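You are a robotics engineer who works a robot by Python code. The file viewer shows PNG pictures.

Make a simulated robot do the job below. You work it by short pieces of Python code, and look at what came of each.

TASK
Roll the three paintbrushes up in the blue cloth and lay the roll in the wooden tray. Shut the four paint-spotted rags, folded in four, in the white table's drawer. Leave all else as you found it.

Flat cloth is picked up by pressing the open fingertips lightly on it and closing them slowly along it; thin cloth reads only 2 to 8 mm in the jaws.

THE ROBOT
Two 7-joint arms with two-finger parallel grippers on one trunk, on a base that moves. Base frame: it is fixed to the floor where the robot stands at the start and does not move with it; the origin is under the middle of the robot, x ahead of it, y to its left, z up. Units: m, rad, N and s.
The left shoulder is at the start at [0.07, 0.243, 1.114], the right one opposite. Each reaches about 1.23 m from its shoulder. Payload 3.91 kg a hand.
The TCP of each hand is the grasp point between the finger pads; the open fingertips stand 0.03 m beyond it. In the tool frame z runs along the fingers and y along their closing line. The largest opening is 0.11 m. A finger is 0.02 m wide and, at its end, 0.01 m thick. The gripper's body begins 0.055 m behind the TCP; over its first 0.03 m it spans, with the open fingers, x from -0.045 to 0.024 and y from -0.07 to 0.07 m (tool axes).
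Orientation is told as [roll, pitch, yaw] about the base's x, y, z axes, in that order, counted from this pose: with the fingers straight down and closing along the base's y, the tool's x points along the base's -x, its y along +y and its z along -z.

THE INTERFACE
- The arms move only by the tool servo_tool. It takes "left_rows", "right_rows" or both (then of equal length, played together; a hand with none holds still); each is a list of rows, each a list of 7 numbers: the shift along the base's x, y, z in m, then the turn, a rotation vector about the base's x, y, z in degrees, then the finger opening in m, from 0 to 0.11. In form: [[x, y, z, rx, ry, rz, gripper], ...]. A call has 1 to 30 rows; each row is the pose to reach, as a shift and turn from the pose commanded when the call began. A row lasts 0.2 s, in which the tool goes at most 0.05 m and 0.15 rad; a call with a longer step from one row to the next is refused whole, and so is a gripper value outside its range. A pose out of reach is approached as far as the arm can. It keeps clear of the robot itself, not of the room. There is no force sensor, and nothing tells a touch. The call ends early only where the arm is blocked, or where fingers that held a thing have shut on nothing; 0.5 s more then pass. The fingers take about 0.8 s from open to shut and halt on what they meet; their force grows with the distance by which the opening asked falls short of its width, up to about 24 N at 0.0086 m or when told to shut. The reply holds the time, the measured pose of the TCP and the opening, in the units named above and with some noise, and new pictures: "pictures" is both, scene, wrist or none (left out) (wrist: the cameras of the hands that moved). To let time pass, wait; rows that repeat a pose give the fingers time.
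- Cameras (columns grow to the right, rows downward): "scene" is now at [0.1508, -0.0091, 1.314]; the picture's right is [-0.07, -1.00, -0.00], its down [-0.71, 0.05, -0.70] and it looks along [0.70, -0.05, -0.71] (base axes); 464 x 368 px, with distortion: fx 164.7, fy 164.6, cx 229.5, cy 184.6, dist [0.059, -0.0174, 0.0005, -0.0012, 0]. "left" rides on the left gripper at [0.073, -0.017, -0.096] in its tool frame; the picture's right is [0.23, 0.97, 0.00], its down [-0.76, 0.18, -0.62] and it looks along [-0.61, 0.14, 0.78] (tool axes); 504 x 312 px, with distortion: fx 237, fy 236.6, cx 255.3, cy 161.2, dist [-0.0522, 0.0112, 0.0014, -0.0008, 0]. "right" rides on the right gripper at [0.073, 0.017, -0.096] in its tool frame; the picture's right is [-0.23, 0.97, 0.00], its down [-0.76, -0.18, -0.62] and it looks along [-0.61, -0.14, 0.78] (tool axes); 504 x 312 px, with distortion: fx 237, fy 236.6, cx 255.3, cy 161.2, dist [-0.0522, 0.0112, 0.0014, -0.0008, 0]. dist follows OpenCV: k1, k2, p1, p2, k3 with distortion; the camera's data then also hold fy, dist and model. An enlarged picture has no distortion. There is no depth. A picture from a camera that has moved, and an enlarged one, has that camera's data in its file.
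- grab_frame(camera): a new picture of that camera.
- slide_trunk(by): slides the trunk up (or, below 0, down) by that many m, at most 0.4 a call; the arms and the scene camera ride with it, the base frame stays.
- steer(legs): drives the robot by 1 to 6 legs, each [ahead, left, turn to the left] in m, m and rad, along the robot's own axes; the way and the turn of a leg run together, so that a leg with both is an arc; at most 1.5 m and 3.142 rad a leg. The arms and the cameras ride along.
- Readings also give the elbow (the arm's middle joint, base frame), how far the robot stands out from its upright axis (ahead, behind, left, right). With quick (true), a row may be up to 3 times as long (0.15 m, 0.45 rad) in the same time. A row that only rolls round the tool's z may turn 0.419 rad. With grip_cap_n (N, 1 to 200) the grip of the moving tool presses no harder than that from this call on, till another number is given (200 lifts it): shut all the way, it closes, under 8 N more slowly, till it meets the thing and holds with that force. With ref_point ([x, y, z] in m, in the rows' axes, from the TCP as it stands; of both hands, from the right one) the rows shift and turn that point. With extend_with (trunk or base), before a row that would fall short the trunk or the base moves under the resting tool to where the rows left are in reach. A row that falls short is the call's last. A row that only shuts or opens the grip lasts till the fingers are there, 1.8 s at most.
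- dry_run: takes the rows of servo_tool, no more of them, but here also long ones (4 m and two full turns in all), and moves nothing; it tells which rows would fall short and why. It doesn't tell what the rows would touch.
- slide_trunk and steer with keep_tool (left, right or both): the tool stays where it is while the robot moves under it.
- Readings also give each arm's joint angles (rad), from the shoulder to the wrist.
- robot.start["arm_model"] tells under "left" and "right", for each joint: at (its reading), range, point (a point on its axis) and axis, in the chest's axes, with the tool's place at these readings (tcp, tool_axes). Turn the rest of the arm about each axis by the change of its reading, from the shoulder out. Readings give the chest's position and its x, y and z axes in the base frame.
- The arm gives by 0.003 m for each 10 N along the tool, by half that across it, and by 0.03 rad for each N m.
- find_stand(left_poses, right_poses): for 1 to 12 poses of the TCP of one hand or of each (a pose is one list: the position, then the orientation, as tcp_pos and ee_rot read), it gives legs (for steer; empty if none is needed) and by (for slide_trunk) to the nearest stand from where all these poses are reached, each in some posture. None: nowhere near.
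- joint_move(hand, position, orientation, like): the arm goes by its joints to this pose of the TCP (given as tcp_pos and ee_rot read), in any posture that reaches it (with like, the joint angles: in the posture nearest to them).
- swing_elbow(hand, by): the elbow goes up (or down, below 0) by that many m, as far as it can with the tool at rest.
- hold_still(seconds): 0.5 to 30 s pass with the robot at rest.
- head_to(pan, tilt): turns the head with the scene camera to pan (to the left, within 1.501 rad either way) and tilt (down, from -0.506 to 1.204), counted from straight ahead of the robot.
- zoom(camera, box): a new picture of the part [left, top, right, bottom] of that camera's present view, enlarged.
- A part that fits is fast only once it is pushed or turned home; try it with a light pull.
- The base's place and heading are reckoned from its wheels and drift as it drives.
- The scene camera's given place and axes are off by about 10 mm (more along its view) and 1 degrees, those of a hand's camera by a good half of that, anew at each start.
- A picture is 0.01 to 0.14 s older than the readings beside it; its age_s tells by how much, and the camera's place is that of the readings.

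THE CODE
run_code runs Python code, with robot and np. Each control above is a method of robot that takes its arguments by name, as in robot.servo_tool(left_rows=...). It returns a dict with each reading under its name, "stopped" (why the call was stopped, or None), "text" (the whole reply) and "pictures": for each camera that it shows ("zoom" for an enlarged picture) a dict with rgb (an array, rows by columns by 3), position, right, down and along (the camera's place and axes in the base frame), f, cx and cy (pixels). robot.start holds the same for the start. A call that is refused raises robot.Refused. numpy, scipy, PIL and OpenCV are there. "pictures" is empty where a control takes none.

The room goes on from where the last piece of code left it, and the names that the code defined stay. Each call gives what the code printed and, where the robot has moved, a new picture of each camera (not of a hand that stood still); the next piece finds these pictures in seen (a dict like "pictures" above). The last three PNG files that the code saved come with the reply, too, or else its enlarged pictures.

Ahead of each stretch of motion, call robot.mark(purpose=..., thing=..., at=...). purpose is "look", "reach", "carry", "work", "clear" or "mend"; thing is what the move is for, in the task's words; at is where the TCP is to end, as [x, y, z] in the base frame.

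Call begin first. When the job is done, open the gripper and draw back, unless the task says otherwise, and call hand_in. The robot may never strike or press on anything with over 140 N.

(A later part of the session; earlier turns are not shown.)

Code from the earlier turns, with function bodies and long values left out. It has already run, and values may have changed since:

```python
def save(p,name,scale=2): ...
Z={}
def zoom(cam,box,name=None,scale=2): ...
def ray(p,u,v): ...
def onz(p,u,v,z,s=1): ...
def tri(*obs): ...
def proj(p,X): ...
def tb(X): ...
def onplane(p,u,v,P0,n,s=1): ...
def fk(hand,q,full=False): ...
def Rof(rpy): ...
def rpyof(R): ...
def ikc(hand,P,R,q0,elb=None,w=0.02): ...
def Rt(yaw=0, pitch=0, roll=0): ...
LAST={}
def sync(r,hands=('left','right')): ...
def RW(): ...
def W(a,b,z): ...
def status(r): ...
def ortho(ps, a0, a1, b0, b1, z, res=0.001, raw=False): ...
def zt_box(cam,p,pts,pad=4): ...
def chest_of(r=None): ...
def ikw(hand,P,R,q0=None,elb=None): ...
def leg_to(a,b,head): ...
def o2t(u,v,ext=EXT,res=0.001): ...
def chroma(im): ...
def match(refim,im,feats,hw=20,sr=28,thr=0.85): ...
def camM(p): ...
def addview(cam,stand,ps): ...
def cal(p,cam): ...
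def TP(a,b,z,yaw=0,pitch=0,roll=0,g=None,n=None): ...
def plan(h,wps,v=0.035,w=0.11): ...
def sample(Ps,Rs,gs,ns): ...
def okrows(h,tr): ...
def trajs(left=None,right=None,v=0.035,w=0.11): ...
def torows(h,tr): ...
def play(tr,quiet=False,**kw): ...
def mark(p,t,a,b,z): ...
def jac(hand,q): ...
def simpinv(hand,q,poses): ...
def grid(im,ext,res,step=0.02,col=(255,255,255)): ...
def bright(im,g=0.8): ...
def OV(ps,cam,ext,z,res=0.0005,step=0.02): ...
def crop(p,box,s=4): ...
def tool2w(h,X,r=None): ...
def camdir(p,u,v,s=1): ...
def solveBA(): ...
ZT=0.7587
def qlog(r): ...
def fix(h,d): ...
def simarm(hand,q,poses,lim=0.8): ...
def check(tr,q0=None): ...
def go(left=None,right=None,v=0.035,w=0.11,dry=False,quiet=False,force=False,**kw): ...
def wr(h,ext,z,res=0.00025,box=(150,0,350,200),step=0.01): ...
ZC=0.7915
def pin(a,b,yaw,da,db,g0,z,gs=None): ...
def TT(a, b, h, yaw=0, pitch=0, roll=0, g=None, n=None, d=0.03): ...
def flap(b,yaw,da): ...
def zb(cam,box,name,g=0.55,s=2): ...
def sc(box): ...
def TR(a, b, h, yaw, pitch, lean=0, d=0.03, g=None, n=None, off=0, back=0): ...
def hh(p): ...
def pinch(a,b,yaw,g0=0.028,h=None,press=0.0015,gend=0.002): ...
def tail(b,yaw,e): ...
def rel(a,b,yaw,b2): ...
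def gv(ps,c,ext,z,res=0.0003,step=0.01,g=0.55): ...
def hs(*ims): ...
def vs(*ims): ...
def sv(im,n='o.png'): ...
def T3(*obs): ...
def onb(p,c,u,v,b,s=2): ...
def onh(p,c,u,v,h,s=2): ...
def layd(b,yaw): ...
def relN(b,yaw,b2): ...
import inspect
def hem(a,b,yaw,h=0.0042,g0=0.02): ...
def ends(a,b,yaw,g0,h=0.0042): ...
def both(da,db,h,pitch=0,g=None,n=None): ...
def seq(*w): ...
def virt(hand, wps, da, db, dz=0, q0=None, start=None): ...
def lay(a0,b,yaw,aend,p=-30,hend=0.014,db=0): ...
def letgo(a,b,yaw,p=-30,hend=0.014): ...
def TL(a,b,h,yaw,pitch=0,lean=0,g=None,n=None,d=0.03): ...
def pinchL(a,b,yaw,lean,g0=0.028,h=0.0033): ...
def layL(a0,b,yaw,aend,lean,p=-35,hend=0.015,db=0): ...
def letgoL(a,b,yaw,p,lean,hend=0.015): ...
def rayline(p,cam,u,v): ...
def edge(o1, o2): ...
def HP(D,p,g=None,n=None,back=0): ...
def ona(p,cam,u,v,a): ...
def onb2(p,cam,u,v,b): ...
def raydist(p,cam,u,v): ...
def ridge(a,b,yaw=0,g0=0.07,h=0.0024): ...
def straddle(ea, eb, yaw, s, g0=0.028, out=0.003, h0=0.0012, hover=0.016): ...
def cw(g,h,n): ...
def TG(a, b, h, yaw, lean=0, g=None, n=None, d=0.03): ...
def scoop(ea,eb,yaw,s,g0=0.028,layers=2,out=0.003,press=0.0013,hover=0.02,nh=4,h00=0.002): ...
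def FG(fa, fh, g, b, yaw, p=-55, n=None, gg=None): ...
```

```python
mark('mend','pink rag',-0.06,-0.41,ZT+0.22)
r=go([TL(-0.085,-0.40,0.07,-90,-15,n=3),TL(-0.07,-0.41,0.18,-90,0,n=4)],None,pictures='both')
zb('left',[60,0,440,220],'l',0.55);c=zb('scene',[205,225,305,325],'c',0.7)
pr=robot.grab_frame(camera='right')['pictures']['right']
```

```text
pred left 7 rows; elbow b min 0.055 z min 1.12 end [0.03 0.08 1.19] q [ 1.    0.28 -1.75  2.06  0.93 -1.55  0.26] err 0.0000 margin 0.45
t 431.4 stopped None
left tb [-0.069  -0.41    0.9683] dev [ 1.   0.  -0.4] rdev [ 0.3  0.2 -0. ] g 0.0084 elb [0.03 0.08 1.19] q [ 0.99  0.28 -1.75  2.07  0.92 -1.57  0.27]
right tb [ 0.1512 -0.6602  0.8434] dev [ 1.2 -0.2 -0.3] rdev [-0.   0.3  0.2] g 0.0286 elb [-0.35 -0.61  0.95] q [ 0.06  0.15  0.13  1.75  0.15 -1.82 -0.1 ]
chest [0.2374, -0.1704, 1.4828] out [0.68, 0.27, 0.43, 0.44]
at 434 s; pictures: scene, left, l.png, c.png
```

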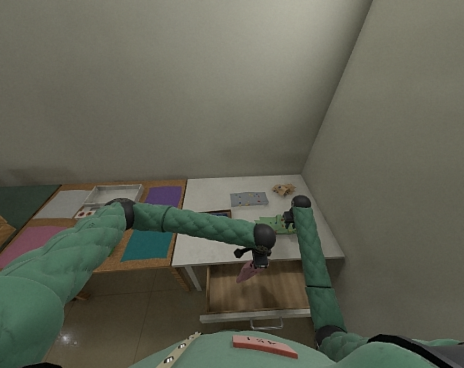

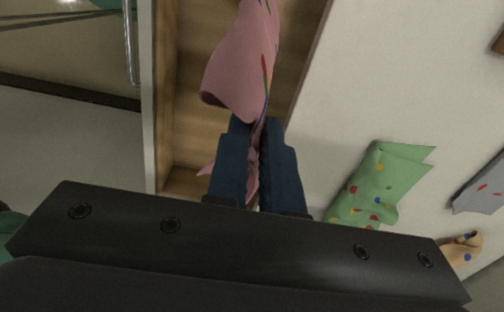

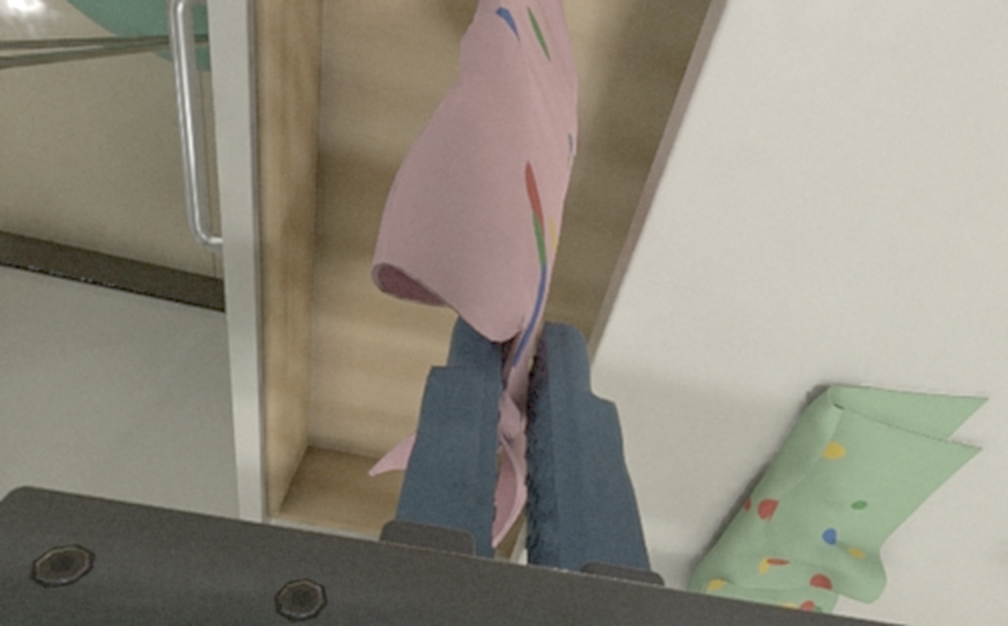

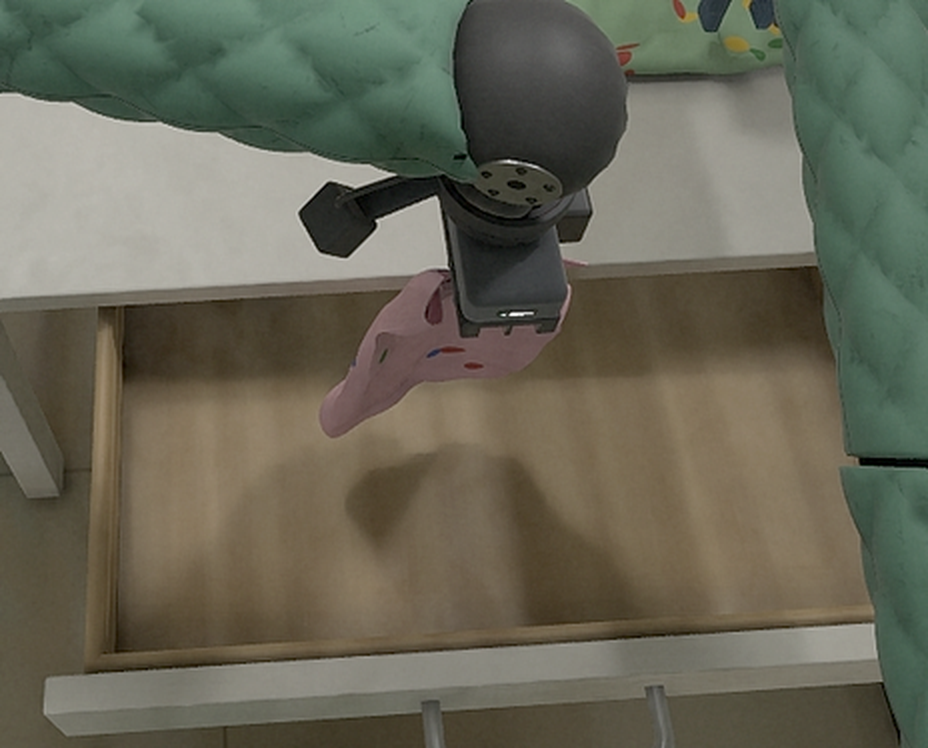

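```python
mark('mend','pink rag',0.28,-0.415,ZC+0.025)
L2=[TT(0.025,-0.42,0.11,-90,0),TT(0.075,-0.42,0.045,-90,0),TT(0.16,-0.418,0.028,-90,5),TT(0.285,-0.416,0.026,-90,8)]
r=go(L2,None,v=0.03,pictures='both')
zb('left',[0,0,400,220],'l',0.55);c=zb('scene',[205,195,295,275],'c',0.7)
sv(gv([c],'scene',(0.0,0.36,-0.62,-0.28),ZT+0.004,0.0004,0.01,0.7),'o.png')
```

```text
pred left 15 rows; elbow b min -0.038 z min 1.17 end [ 0.05 -0.04  1.2 ] q [ 1.02  0.06 -1.63  0.99  1.26 -1.28 -0.58] err 0.0000 margin 0.46
t 437.3 stopped None
left tb [ 0.2897 -0.4154  0.8137] dev [ 0.5  0.6 -0.7] rdev [ 0.1  0.1 -0.1] g 0.0084 elb [ 0.05 -0.03  1.2 ] q [ 1.01  0.08 -1.62  1.03  1.24 -1.29 -0.56]
right tb [ 0.151  -0.6599  0.8437] dev [ 1.   0.1 -0. ] rdev [-0.   0.3  0.2] g 0.0286 elb [-0.35 -0.61  0.95] q [ 0.05  0.15  0.13  1.75  0.14 -1.82 -0.1 ]
chest [0.2394, -0.1704, 1.4827] out [0.86, 0.27, 0.33, 0.44]
at 438 s; pictures: scene, left, l.png, c.png, o.png
```

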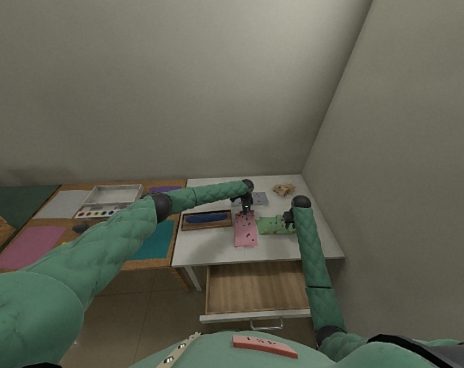

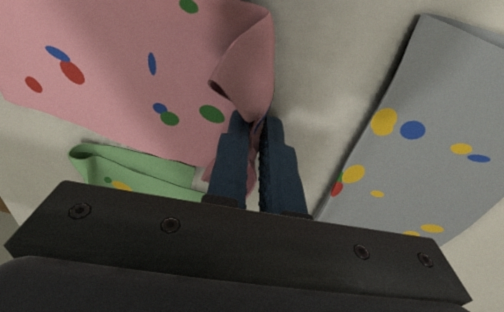

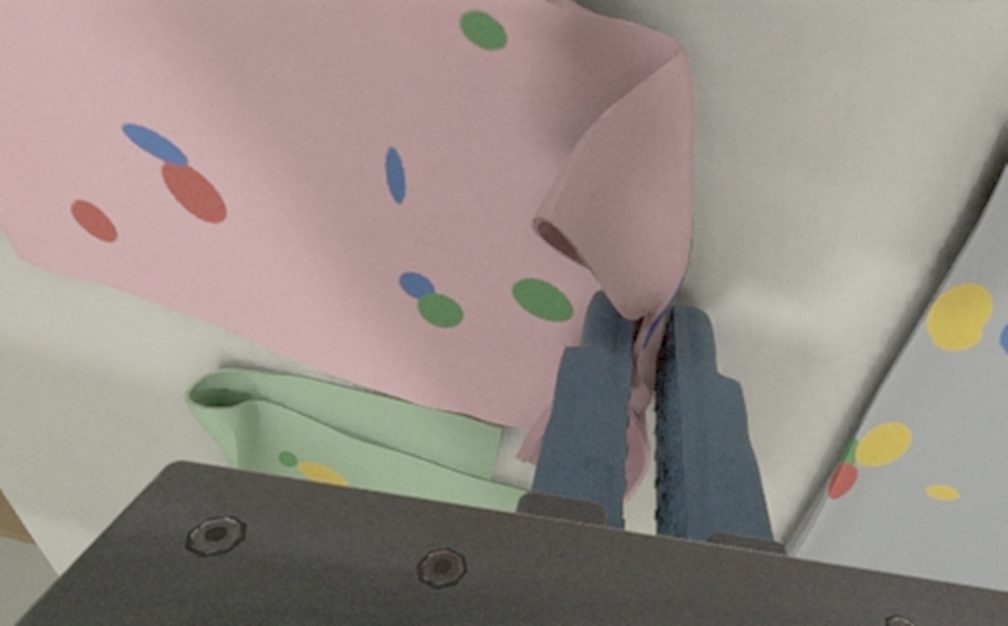

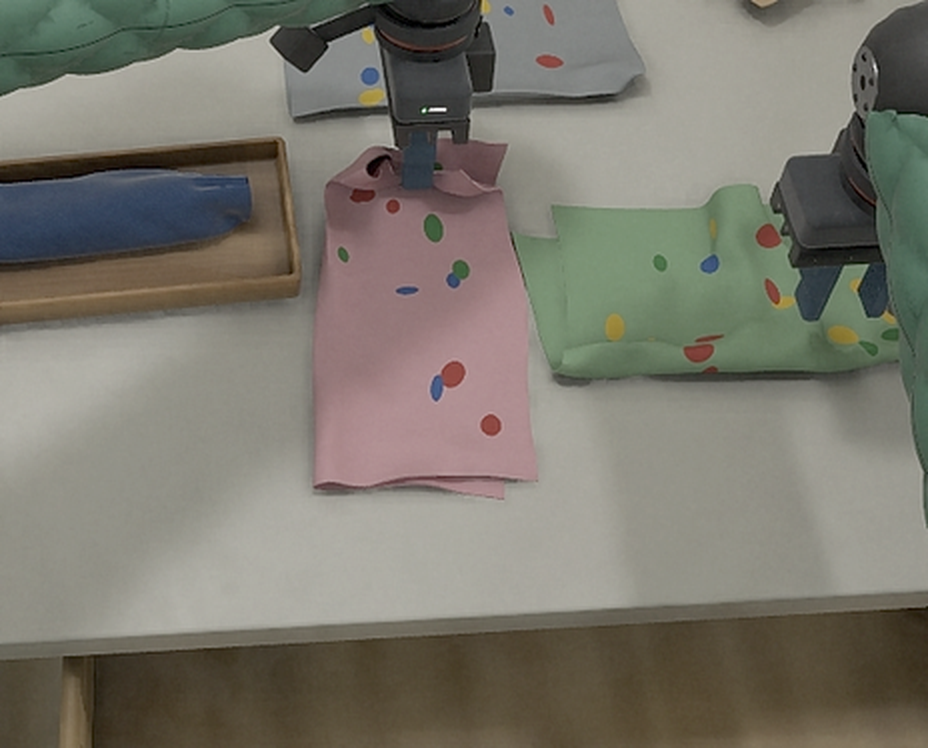

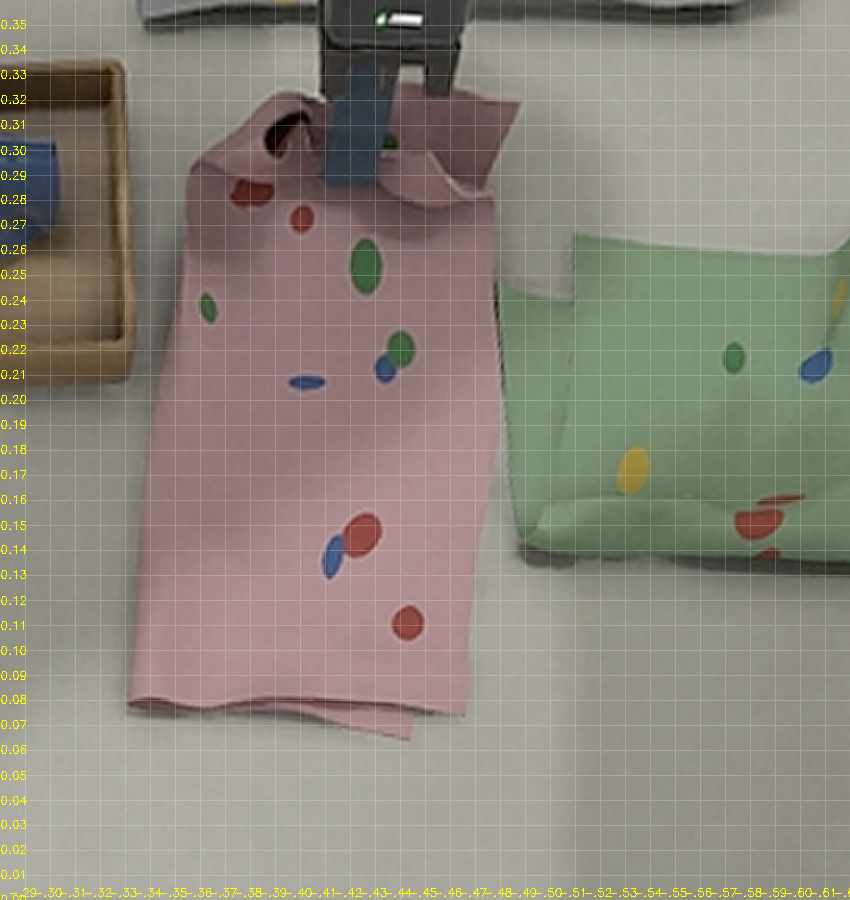

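```python
L=[TT(0.283,-0.441,0.014,-98,4,n=3),TT(0.283,-0.441,0.012,-100,0,g=0.026,n=2),TT(0.284,-0.441,0.009,-100,-6,n=1),TT(0.326,-0.449,0.009,-100,-12,n=4),TT(0.328,-0.445,0.045,-104,-8,n=2),TT(0.275,-0.385,0.055,-185,0,g=0.028)]
R_=[TT(0.14,-0.55,0.055,-5,0,g=0.028,n=12)]
r=go(L,None,pictures='both')
zb('left',[60,0,440,220],'l',0.55);c=zb('scene',[205,195,295,275],'c',0.7);pl=r['pictures']['left']
sv(hs(gv([c],'scene',(0.04,0.38,-0.54,-0.28),ZT+0.004,0.0005,0.01,0.7),gv([pl,Z['l']],'left',(0.04,0.38,-0.54,-0.28),ZT+0.004,0.0005,0.01,0.7)),'o.png')
```

```text
pred left 25 rows; elbow b min -0.058 z min 1.19 end [0.08 0.02 1.26] q [ 1.16  0.17 -1.85  1.24  1.26 -1.13 -2.03] err 0.0000 margin 0.43
t 443.0 stopped None
left tb [ 0.2757 -0.3847  0.8426] dev [ 0.7  0.3 -1.1] rdev [-0.1 -0.1 -0.2] g 0.026 elb [0.08 0.03 1.26] q [ 1.16  0.18 -1.85  1.27  1.25 -1.13 -2.01]
right tb [ 0.1511 -0.6602  0.8435] dev [ 1.1 -0.2 -0.2] rdev [-0.   0.3  0.2] g 0.0286 elb [-0.35 -0.61  0.95] q [ 0.05  0.15  0.13  1.75  0.15 -1.82 -0.1 ]
chest [0.2392, -0.1697, 1.4826] out [0.86, 0.27, 0.39, 0.44]
at 443 s; pictures: scene, left, l.png, c.png, o.png
```

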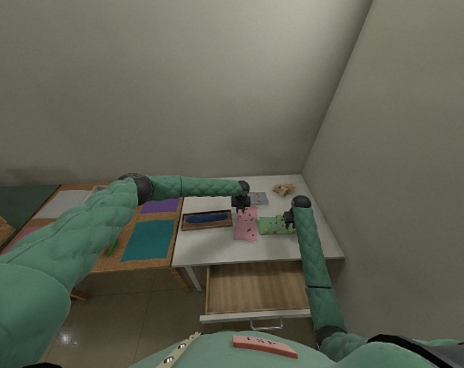

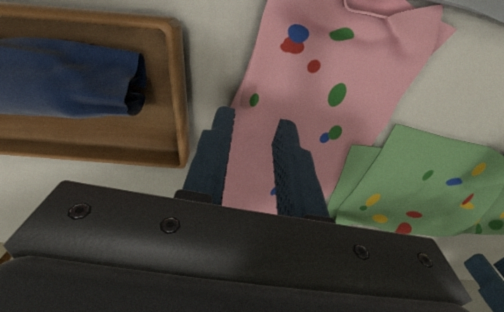

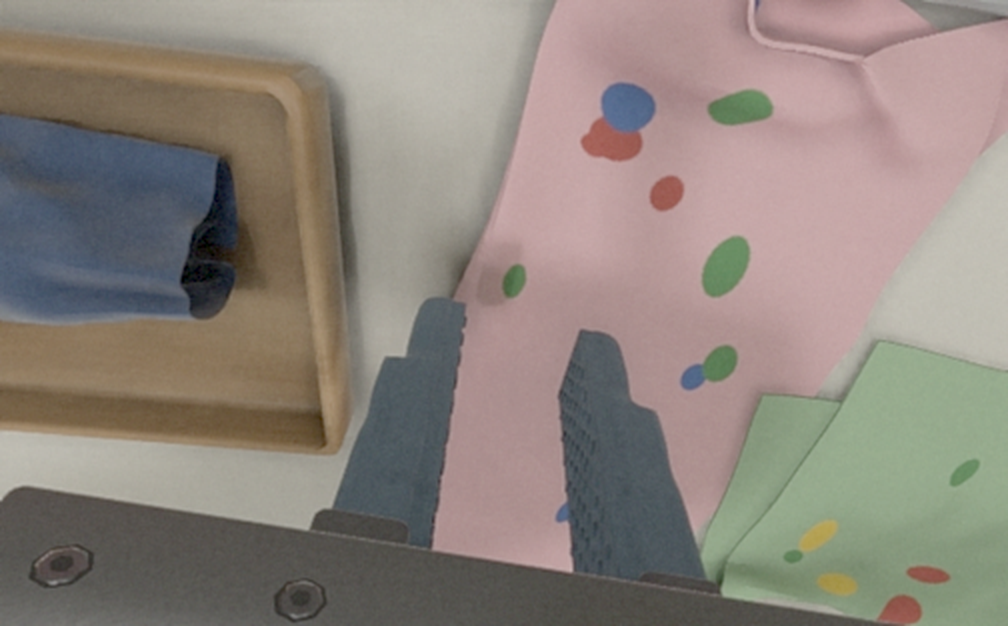

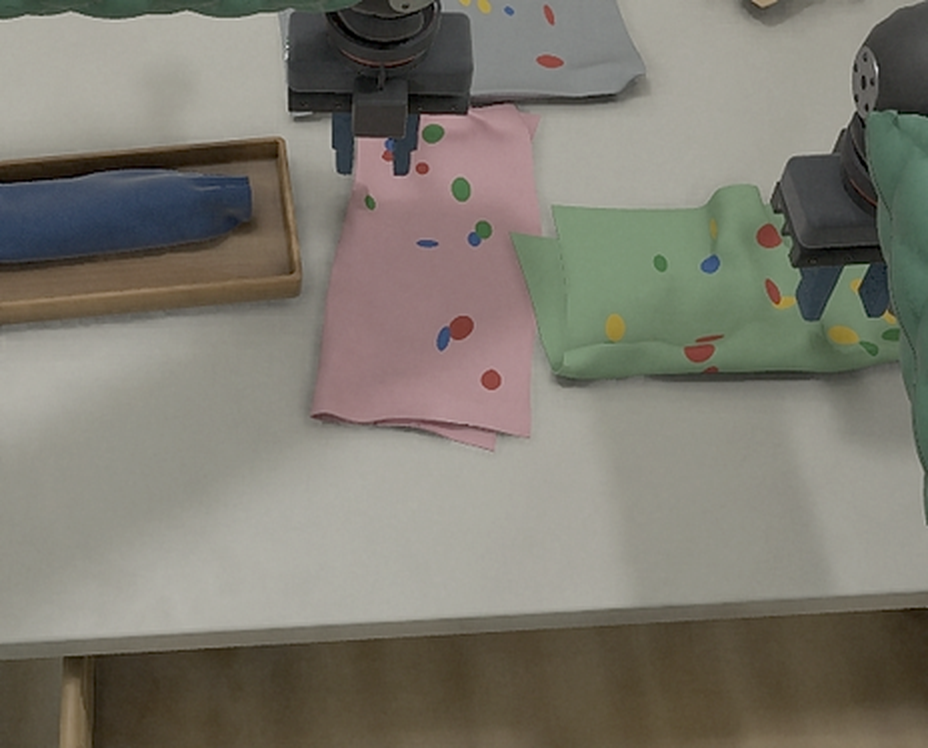

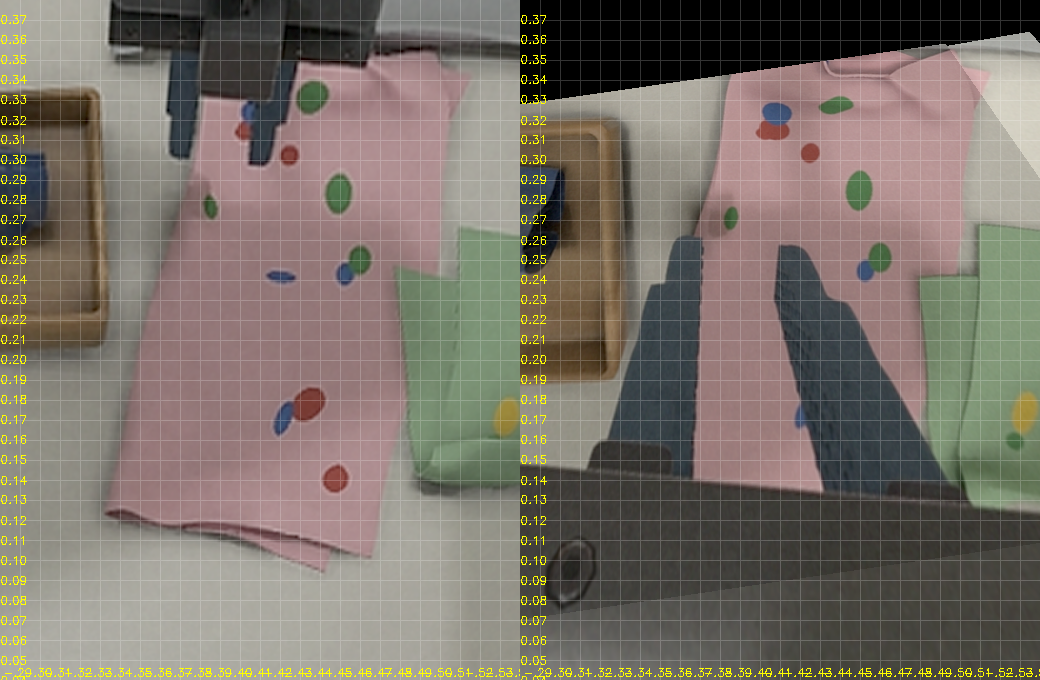

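```python
wl,cl=scoop(0.335,-0.384,-194,-1,g0=0.024,layers=2,press=0.0018,nh=4)
wr_,cr=scoop(0.153,-0.339,-14,+1,g0=0.024,layers=2,press=0.0018,nh=4)
mark('reach','pink rag',0.24,-0.38,ZC)
pre=TT(0.15,-0.40,0.05,-10,0,g=0.024)
r=go(None,[pre,wr_[0]],quiet=True)
r=go(wl,[dict(wr_[0],n=4)]+wr_[1:],grip_cap_n=16)
r=go([dict(wl[-1],n=1)],[dict(wr_[-1],n=1)],pictures='both')
zb('left',[150,40,380,200],'l',0.55);zb('right',[140,30,370,190],'r',0.55);print(cl,cr)
```

```text
pred right 12 rows; elbow b min -0.587 z min 0.95 end [-0.32 -0.49  0.95] q [ 0.11 -0.03 -0.33  1.64 -0.06 -1.79  0.57] err 0.0000 margin 0.19
 pred left 11 rows; elbow b min -0.030 z min 1.21 end [ 0.06 -0.01  1.21] q [ 1.06  0.1  -1.74  0.94  1.44 -0.98 -2.52] err 0.0000 margin 0.47
 pred right 11 rows; elbow b min -0.510 z min 0.95 end [-0.3  -0.51  0.95] q [ 0.14  0.01 -0.4   1.58 -0.11 -1.82  0.62] err 0.0000 margin 0.19
t 449.9 stopped None
left tb [ 0.3336 -0.3937  0.7921] dev [1.7 2.5 0.7] rdev [ 0.1 -0.   0.2] g 0.0022 elb [ 0.06 -0.01  1.22] q [ 1.07  0.11 -1.75  0.97  1.43 -0.97 -2.5 ]
right tb [ 0.1507 -0.3514  0.7917] dev [ 0.7 -0.2  0.3] rdev [-0.  -0.2  0.1] g 0.0024 elb [-0.33 -0.45  0.95] q [ 0.09 -0.11 -0.27  1.59 -0.27 -1.8   0.48]
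chest [0.2375, -0.1668, 1.4833] out [0.92, 0.27, 0.36, 0.32]
 pred left 1 rows; elbow b min -0.016 z min 1.21 end [ 0.06 -0.02  1.21] q [ 1.06  0.1  -1.75  0.94  1.44 -0.98 -2.52] err 0.0000 margin 0.48
 pred right 1 rows; elbow b min -0.461 z min 0.95 end [-0.32 -0.46  0.95] q [ 0.1  -0.09 -0.29  1.57 -0.23 -1.8   0.51] err 0.0000 margin 0.21
t 450.2 stopped None
left tb [ 0.3336 -0.3937  0.7921] dev [1.7 2.5 0.7] rdev [ 0.1 -0.   0.2] g 0.0022 elb [ 0.06 -0.01  1.22] q [ 1.07  0.11 -1.75  0.97  1.43 -0.97 -2.49]
right tb [ 0.1507 -0.3514  0.7917] dev [ 0.7 -0.2  0.3] rdev [-0.  -0.2  0.1] g 0.0024 elb [-0.33 -0.45  0.95] q [ 0.09 -0.11 -0.27  1.59 -0.27 -1.8   0.48]
chest [0.2375, -0.1668, 1.4832] out [0.92, 0.27, 0.36, 0.32]
[ 0.3302 -0.4032] [ 0.1482 -0.3582]
at 450 s; pictures: scene, right, left, l.png, r.png
```

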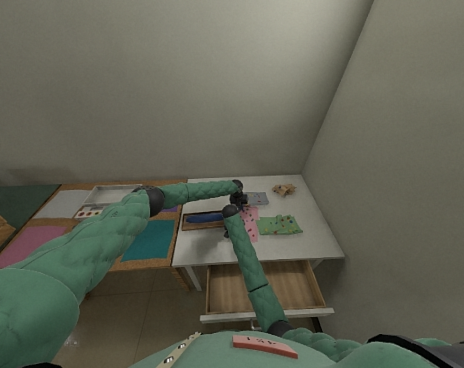

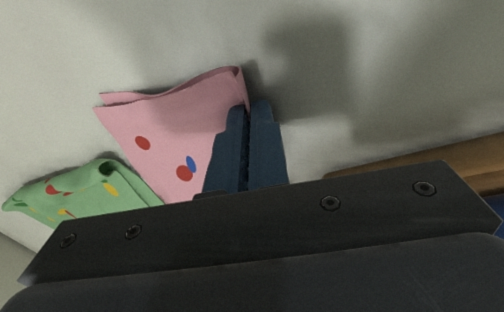

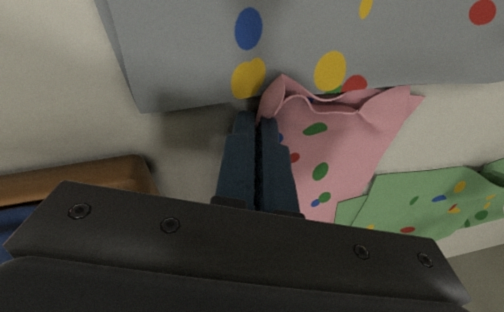

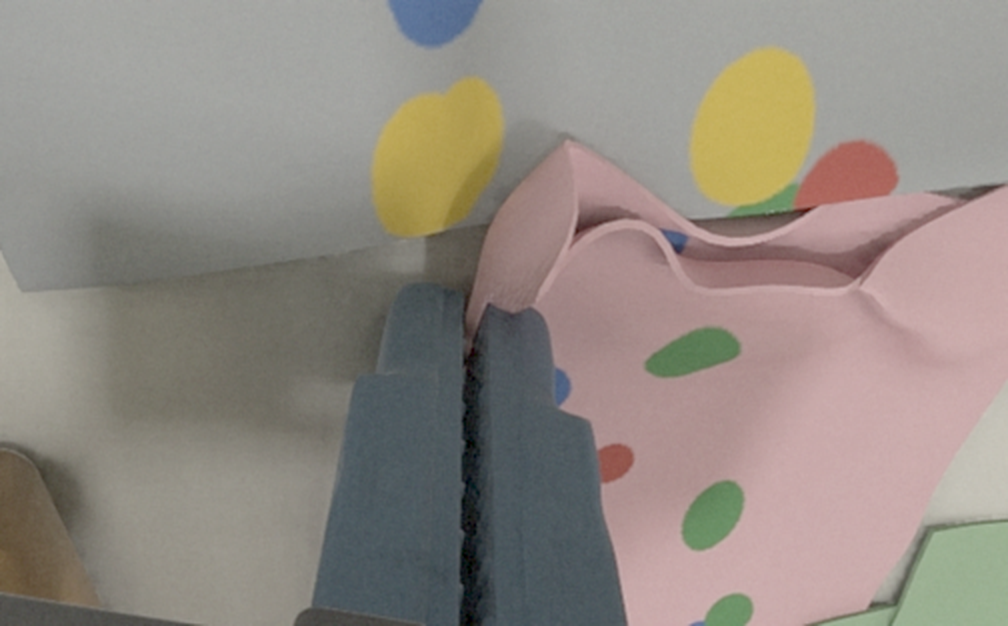

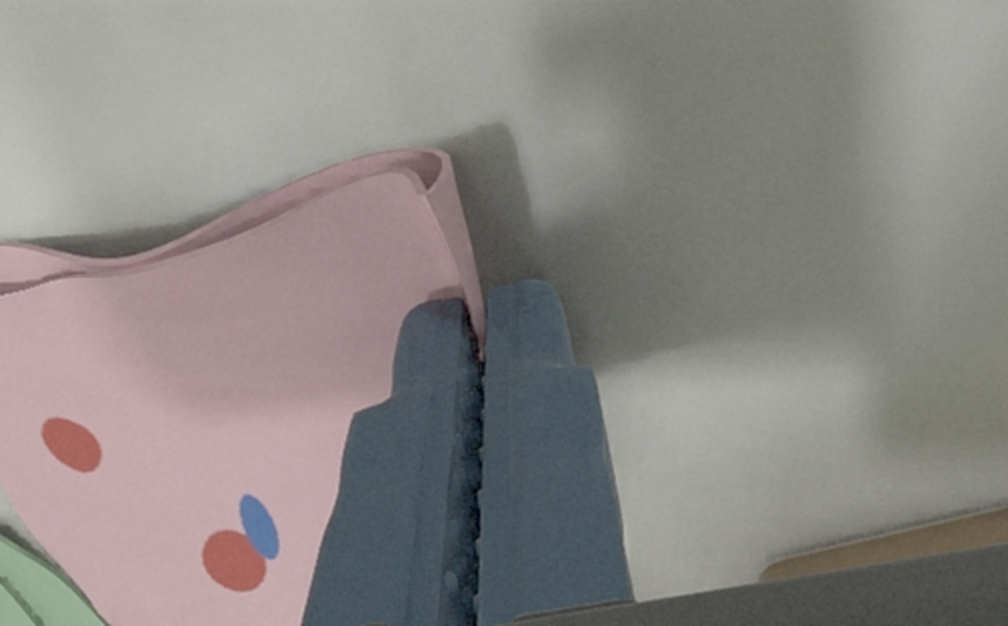

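```python
def pair(a,b,h,psi,sp,pitch=0,g=None,n=None):
    e=np.array([np.cos(np.radians(psi)),np.sin(np.radians(psi))])*sp/2
    # pitch<0: tops lean toward the robot when psi=90
    return TG(a+e[0],b+e[1],h,psi-180,pitch,g=g,n=n),TG(a-e[0],b-e[1],h,psi,-pitch,g=g,n=n)
def pairs(*w):
    x=[pair(*k[:5],**(k[5] if len(k)>5 else {})) for k in w];return [i[0] for i in x],[i[1] for i in x]
l_,r2=pair(0.2,-0.4,0.1,90,0.19,pitch=-20);assert np.abs(l_['R']-TT(0,0,0,-90,-20)['R']).max()<1e-6 and np.abs(r2['R']-TT(0,0,0,90,-20)['R']).max()<1e-6
sp=0.1875
mark('carry','pink rag',-0.135,-0.337,ZT-0.074)
L,R_=pairs((0.239,-0.379,0.05,-14,sp,dict(n=3)),(0.225,-0.39,0.15,0,sp,dict(n=4)),(0.12,-0.375,0.165,50,sp),(-0.005,-0.345,0.15,86,sp),(-0.03,-0.338,0.05,90,sp))
r=go(L,R_,dry=True)
assert 'every row is in reach' in r['text']
r=go(L,R_,pictures='both')
pl,pr=r['pictures']['left'],r['pictures']['right']
save(dict(rgb=np.vstack([bright(np.asarray(pl['rgb']),0.55),bright(np.asarray(pr['rgb']),0.55)])),'w.png',2)
c=zb('scene',[195,235,305,330],'c',0.7)
```

```text
pred left 25 rows; elbow b min -0.029 z min 1.19 end [-0.03  0.23  1.19] q [ 0.94  0.57 -1.85  1.99  0.79 -1.29  0.05] err 0.0000 margin 0.41
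 pred right 25 rows; elbow b min -0.888 z min 0.95 end [-0.25 -0.87  1.11] q [ 0.35  0.78 -1.16  2.07  0.62 -1.47 -0.42] err 0.0000 margin 0.01
25 rows every row is in reach
 pred left 25 rows; elbow b min -0.029 z min 1.19 end [-0.03  0.23  1.19] q [ 0.94  0.57 -1.85  1.99  0.79 -1.29  0.05] err 0.0000 margin 0.41
 pred right 25 rows; elbow b min -0.888 z min 0.95 end [-0.25 -0.87  1.11] q [ 0.35  0.78 -1.16  2.07  0.62 -1.47 -0.42] err 0.0000 margin 0.01
Traceback (most recent call last):
  File "code164", line 13, in <module>
    r=go(L,R_,pictures='both')
  File "code22", line 25, in go
    if not ok and not force: raise RuntimeError('elbow near wall')
                             ^^^^^^^^^^^^^^^^^^^^^^^^^^^^^^^^^^^^^
RuntimeError: elbow near wall
at 450 s; pictures: scene
```

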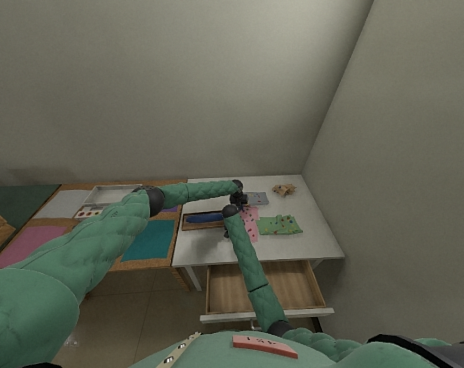

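```python
L,R_=pairs((0.239,-0.379,0.05,-14,sp,dict(n=3)),(0.225,-0.395,0.126,-8,sp,dict(n=4)),(0.10,-0.41,0.128,18,sp,dict(pitch=-4)),(0.015,-0.385,0.124,58,sp,dict(pitch=-14)),(-0.036,-0.338,0.055,90,sp,dict(pitch=-14)))
r=go(L,R_,dry=True)
```

```text
pred left 25 rows; elbow b min -0.029 z min 1.15 end [-0.08  0.24  1.15] q [ 0.79  0.6  -1.77  2.07  0.43 -1.41  0.1 ] err 0.0000 margin 0.44
 pred right 25 rows; elbow b min -0.892 z min 0.95 end [-0.29 -0.88  1.11] q [ 0.27  0.81 -1.17  2.14  0.31 -1.39 -0.34] err 0.0000 margin 0.05
25 rows every row is in reach
at 450 s; pictures: scene
```

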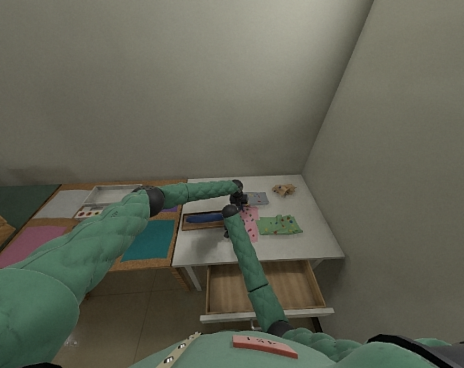

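```python
L,R_=pairs((0.239,-0.379,0.05,-14,sp,dict(n=3)),(0.255,-0.42,0.135,12,sp,dict(n=4)),(0.26,-0.485,0.148,60,sp,dict(pitch=-14)),(0.16,-0.475,0.145,88,sp,dict(pitch=-25)),(0.0,-0.38,0.13,90,sp,dict(pitch=-25)),(-0.04,-0.338,0.055,90,sp,dict(pitch=-16)))
tr=trajs(L,R_);o=simarm('right',LAST['right_joint angles'],tr['right'])
for x in o[::2]: print(x[1].round(2),x[0].round(2))
```

```text
[-0.33 -0.46  0.95] [ 0.09 -0.09 -0.27  1.62 -0.18 -1.8   0.49]
[-0.33 -0.49  0.95] [ 0.08 -0.04 -0.26  1.72 -0.02 -1.8   0.51]
[-0.31 -0.54  0.95] [ 0.12  0.07 -0.3   1.8   0.11 -1.9   0.35]
[-0.28 -0.62  0.97] [ 0.18  0.22 -0.34  1.85  0.29 -1.94  0.21]
[-0.26 -0.7   1.  ] [ 0.23  0.37 -0.43  1.86  0.39 -1.87  0.09]
[-0.24 -0.77  1.03] [ 0.28  0.52 -0.53  1.86  0.48 -1.78 -0.04]
[-0.23 -0.82  1.07] [ 0.34  0.64 -0.63  1.85  0.54 -1.67 -0.18]
[-0.22 -0.85  1.1 ] [ 0.38  0.71 -0.71  1.86  0.55 -1.59 -0.33]
[-0.24 -0.88  1.12] [ 0.35  0.77 -0.74  1.92  0.52 -1.47 -0.46]
[-0.27 -0.91  1.14] [ 0.3   0.85 -0.77  2.    0.48 -1.34 -0.57]
[-0.3  -0.93  1.15] [ 0.25  0.91 -0.79  2.08  0.43 -1.27 -0.6 ]
[-0.32 -0.93  1.14] [ 0.18  0.91 -0.82  2.17  0.34 -1.31 -0.53]
[-0.34 -0.91  1.12] [ 0.12  0.87 -0.87  2.25  0.23 -1.36 -0.48]
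[-0.35 -0.89  1.1 ] [ 0.09  0.82 -0.92  2.26  0.2  -1.42 -0.46]
[-0.35 -0.86  1.07] [ 0.08  0.74 -0.96  2.16  0.22 -1.42 -0.48]
at 450 s; pictures: none, as the robot has not moved
```

```python
src=inspect.getsource(simarm).replace('(hr-0.42)','(hr-0.2)');exec(src,globals())
tr=trajs(L,R_);o=simarm('right',LAST['right_joint angles'],tr['right'])
for x in o[::3]: print(x[1].round(2),x[0].round(2))
print(robot.dry_run(left_rows=torows('left',tr['left'][:30]),right_rows=torows('right',tr['right'][:30]))['text'])
```

```text
[-0.33 -0.45  0.95] [ 0.08 -0.11 -0.24  1.62 -0.22 -1.79  0.46]
[-0.33 -0.46  0.95] [ 0.08 -0.09 -0.2   1.76 -0.07 -1.85  0.32]
[-0.3  -0.54  0.95] [ 0.13  0.06 -0.2   1.85  0.1  -1.97  0.02]
[-0.28 -0.64  0.97] [ 0.17  0.24 -0.27  1.86  0.21 -1.9  -0.2 ]
[-0.27 -0.72  1.  ] [ 0.2   0.4  -0.33  1.85  0.3  -1.79 -0.45]
[-0.28 -0.77  1.02] [ 0.19  0.5  -0.39  1.89  0.34 -1.65 -0.67]
[-0.33 -0.82  1.04] [ 0.09  0.62 -0.43  2.    0.36 -1.46 -0.85]
[-0.39 -0.84  1.05] [-0.03  0.68 -0.45  2.12  0.31 -1.39 -0.87]
[-0.44 -0.83  1.04] [-0.15  0.64 -0.52  2.25  0.16 -1.43 -0.79]
[-0.46 -0.79  1.02] [-0.18  0.57 -0.6   2.21  0.12 -1.47 -0.78]
every row is in reach
at 450 s; pictures: scene
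```

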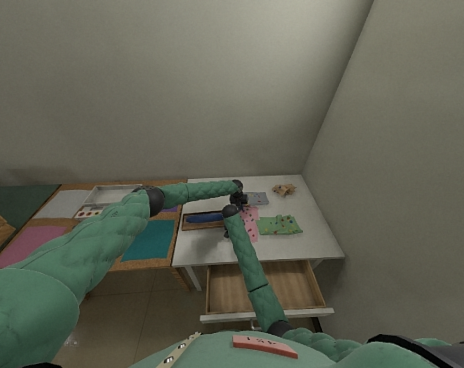

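```python
r=go(L[:3],R_[:3])
tr=trajs(L[3:],R_[3:])
if not check(tr):
    r=robot.swing_elbow(hand='right',by=-0.06);LAST.update(r);status(r)
r=go(L[3:],R_[3:],pictures='both')
pl,pr=r['pictures']['left'],r['pictures']['right']
save(dict(rgb=np.vstack([bright(np.asarray(pl['rgb']),0.55),bright(np.asarray(pr['rgb']),0.55)])),'w.png',2)
c=zb('scene',[195,235,305,330],'c',0.7)
```

```text
pred left 15 rows; elbow b min -0.029 z min 1.23 end [0.08 0.06 1.28] q [ 1.19  0.24 -1.74  1.43  1.04 -1.1  -0.76] err 0.0000 margin 0.47
 pred right 15 rows; elbow b min -0.752 z min 0.95 end [-0.27 -0.75  1.01] q [ 0.21  0.47 -0.38  1.86  0.33 -1.71 -0.6 ] err 0.0000 margin 0.04
t 454.4 stopped None
left tb [ 0.301  -0.4005  0.9356] dev [ 0.4 -0.3 -0.2] rdev [-0.2 -0.1  0.1] g 0.0022 elb [0.08 0.07 1.28] q [ 1.18  0.26 -1.72  1.46  1.02 -1.11 -0.75]
right tb [ 0.2075 -0.5625  0.9348] dev [ 0.6  0.1 -1. ] rdev [ 0.1  0.  -0.2] g 0.0022 elb [-0.29 -0.73  1.  ] q [ 0.18  0.43 -0.34  1.88  0.28 -1.74 -0.64]
chest [0.2398, -0.1699, 1.4831] out [0.83, 0.27, 0.43, 0.55]
 pred left 14 rows; elbow b min 0.077 z min 1.18 end [-0.05  0.23  1.18] q [ 0.89  0.58 -1.91  2.08  0.41 -1.38  0.22] err 0.0000 margin 0.36
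 pred right 14 rows; elbow b min -0.827 z min 1.00 end [-0.47 -0.76  1.  ] q [-0.2   0.5  -0.59  2.16  0.1  -1.48 -0.83] err 0.0000 margin 0.24
t 456.5 stopped None
left tb [ 0.3013 -0.4004  0.935 ] dev [ 0.7 -0.2 -0.8] rdev [-0.1  0.1 -0. ] g 0.0022 elb [0.08 0.07 1.28] q [ 1.18  0.26 -1.72  1.45  1.02 -1.11 -0.76]
right tb [ 0.2078 -0.5621  0.9353] dev [ 1.   0.5 -0.5] rdev [ 0.1  0.  -0.2] g 0.0022 elb [-0.31 -0.58  0.96] q [ 0.12  0.11 -0.05  1.88 -0.02 -1.78 -1.  ]
chest [0.2392, -0.1687, 1.4832] out [0.83, 0.27, 0.43, 0.37]
 pred left 14 rows; elbow b min 0.077 z min 1.17 end [-0.05  0.23  1.17] q [ 0.89  0.57 -1.91  2.08  0.41 -1.38  0.22] err 0.0000 margin 0.37
 pred right 14 rows; elbow b min -0.664 z min 0.95 end [-0.57 -0.6   0.97] q [-0.37  0.17 -0.3   2.16 -0.05 -1.49 -1.23] err 0.0000 margin 0.24
t 460.8 stopped None
left tb [-0.0471 -0.2446  0.8419] dev [ 1.2 -0.3 -0.6] rdev [ 0.2 -0.1 -0. ] g 0.0022 elb [-0.05  0.23  1.18] q [ 0.88  0.57 -1.9   2.08  0.41 -1.39  0.22]
right tb [-0.0471 -0.4315  0.8422] dev [ 1.1  0.3 -0.3] rdev [ 0.2  0.2 -0. ] g 0.0022 elb [-0.57 -0.6   0.97] q [-0.37  0.17 -0.3   2.16 -0.04 -1.49 -1.22]
chest [0.2328, -0.1689, 1.4834] out [0.52, 0.27, 0.6, 0.4]
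at 463 s; pictures: scene, right, left, w.png, c.png
```

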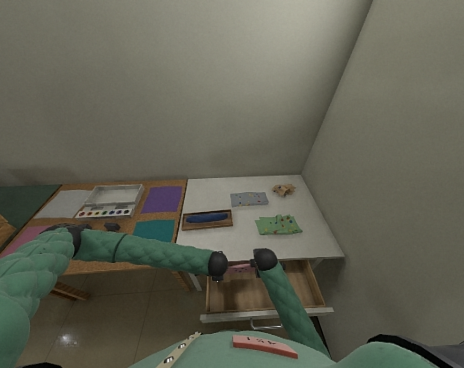

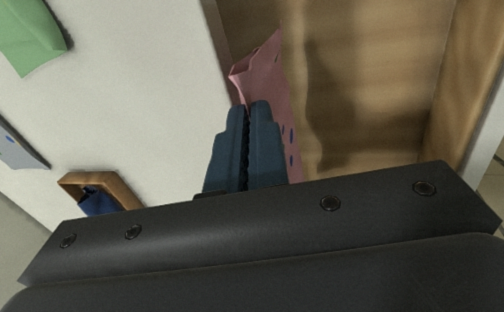

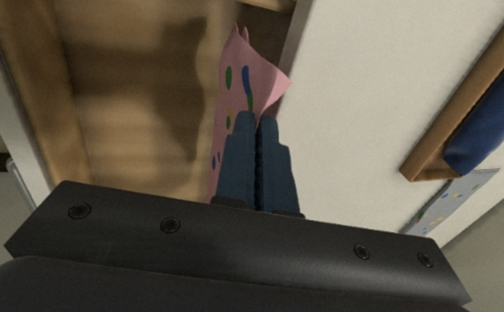

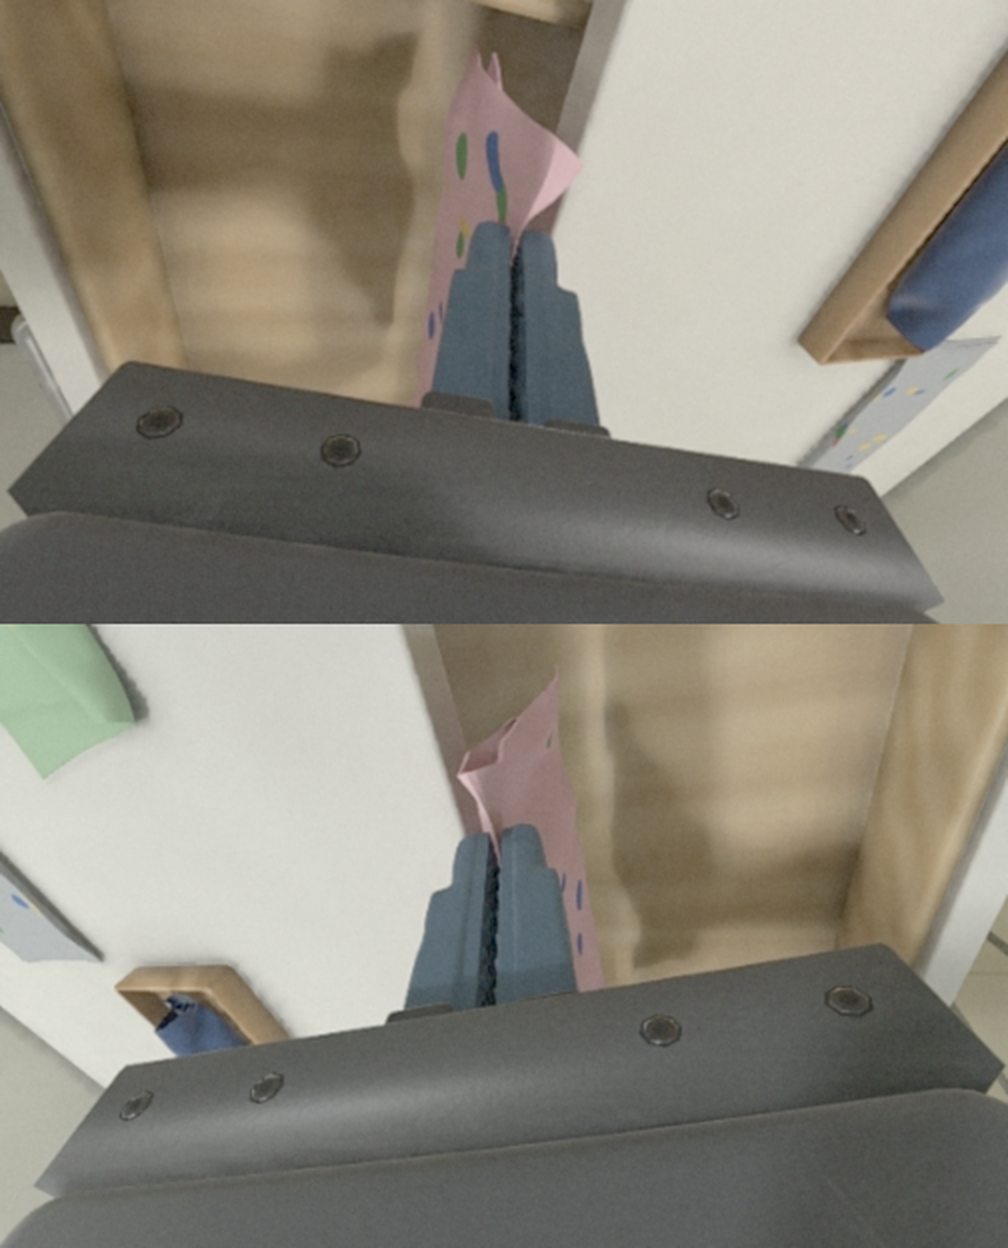

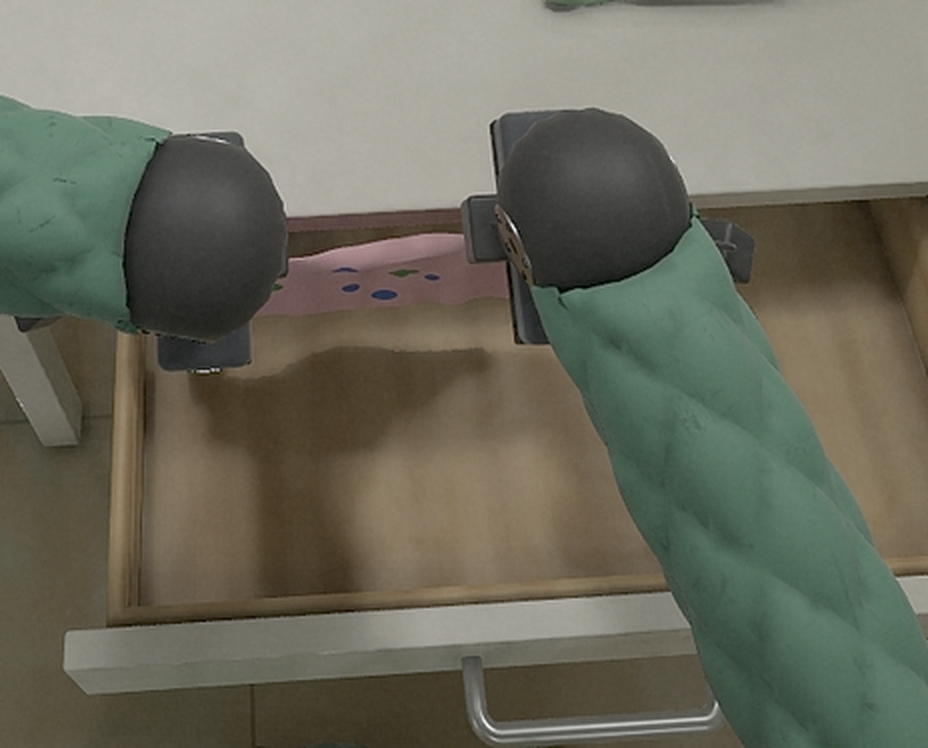

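```python
zb('right',[384,0,504,170],'r',0.55);zb('left',[0,0,120,190],'l',0.55)
print('cam',tb(cal(pr,'right')['position']),tb(cal(pl,'left')['position']))
```

```text
cam [-0.0922 -0.4978  0.9329] [-0.0893 -0.1724  0.9318]
at 463 s; pictures: r.png, l.png
```

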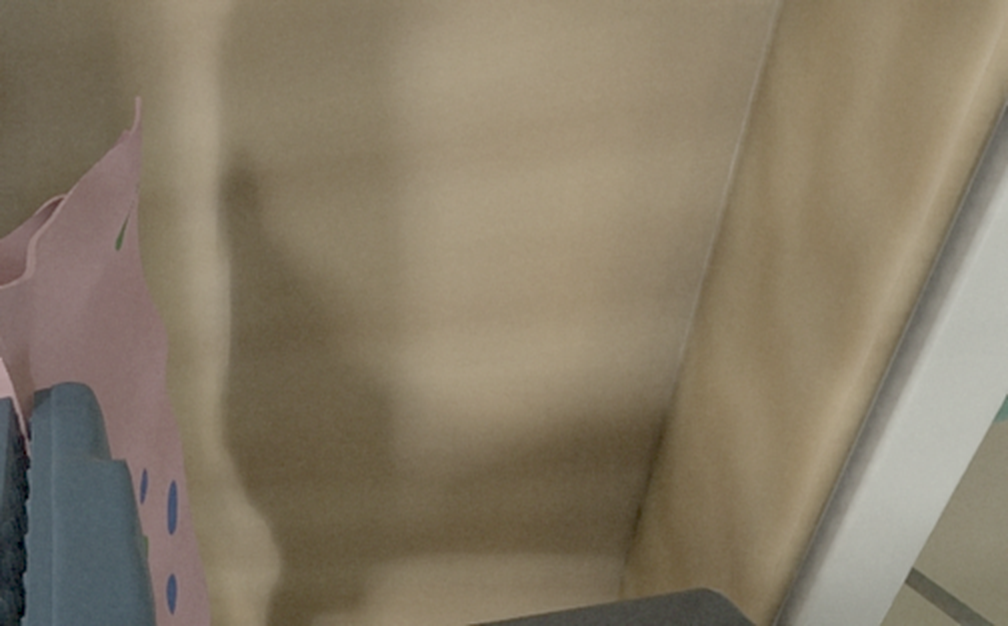

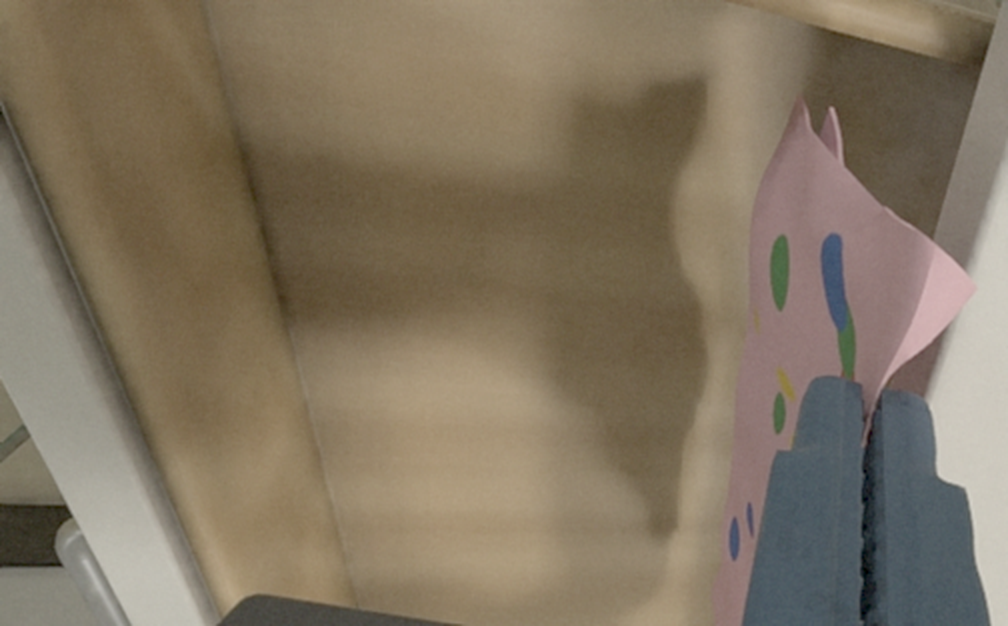

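```python
c,l,r_=Z['c'],Z['l'],Z['r']
print('panel top front',edge((c,'scene',560,636),(r_,'right',950,505)))
print('panel top back',edge((c,'scene',560,603),(r_,'right',895,400)),edge((c,'scene',400,610),(l,'left',110,405)))
print('wall top inner',edge((c,'scene',560,586),(r_,'right',852,385)))
for a in (-0.193,-0.197,-0.201): print('floor',a,ona(r_,'right',700,300,a),ona(l,'left',280,290,a))
print('left wall top',[onh(l,'left',900,45,h) for h in (-0.04,-0.046)])
```

```text
panel top front (np.float64(-0.2239), np.float64(-0.031))
panel top back (np.float64(-0.2082), np.float64(-0.0372)) (np.float64(-0.2061), np.float64(-0.0366))
wall top inner (np.float64(-0.2002), np.float64(-0.039))
floor -0.193 [-0.193  -0.3676 -0.1165] [-0.193  -0.3113 -0.1252]
floor -0.197 [-0.197  -0.3624 -0.1281] [-0.197  -0.3167 -0.1368]
floor -0.201 [-0.201  -0.3572 -0.1396] [-0.201  -0.322  -0.1483]
left wall top [array([-0.0152, -0.188 , -0.04  ]), array([-0.0131, -0.1884, -0.046 ])]
at 463 s; pictures: none, as the robot has not moved
```

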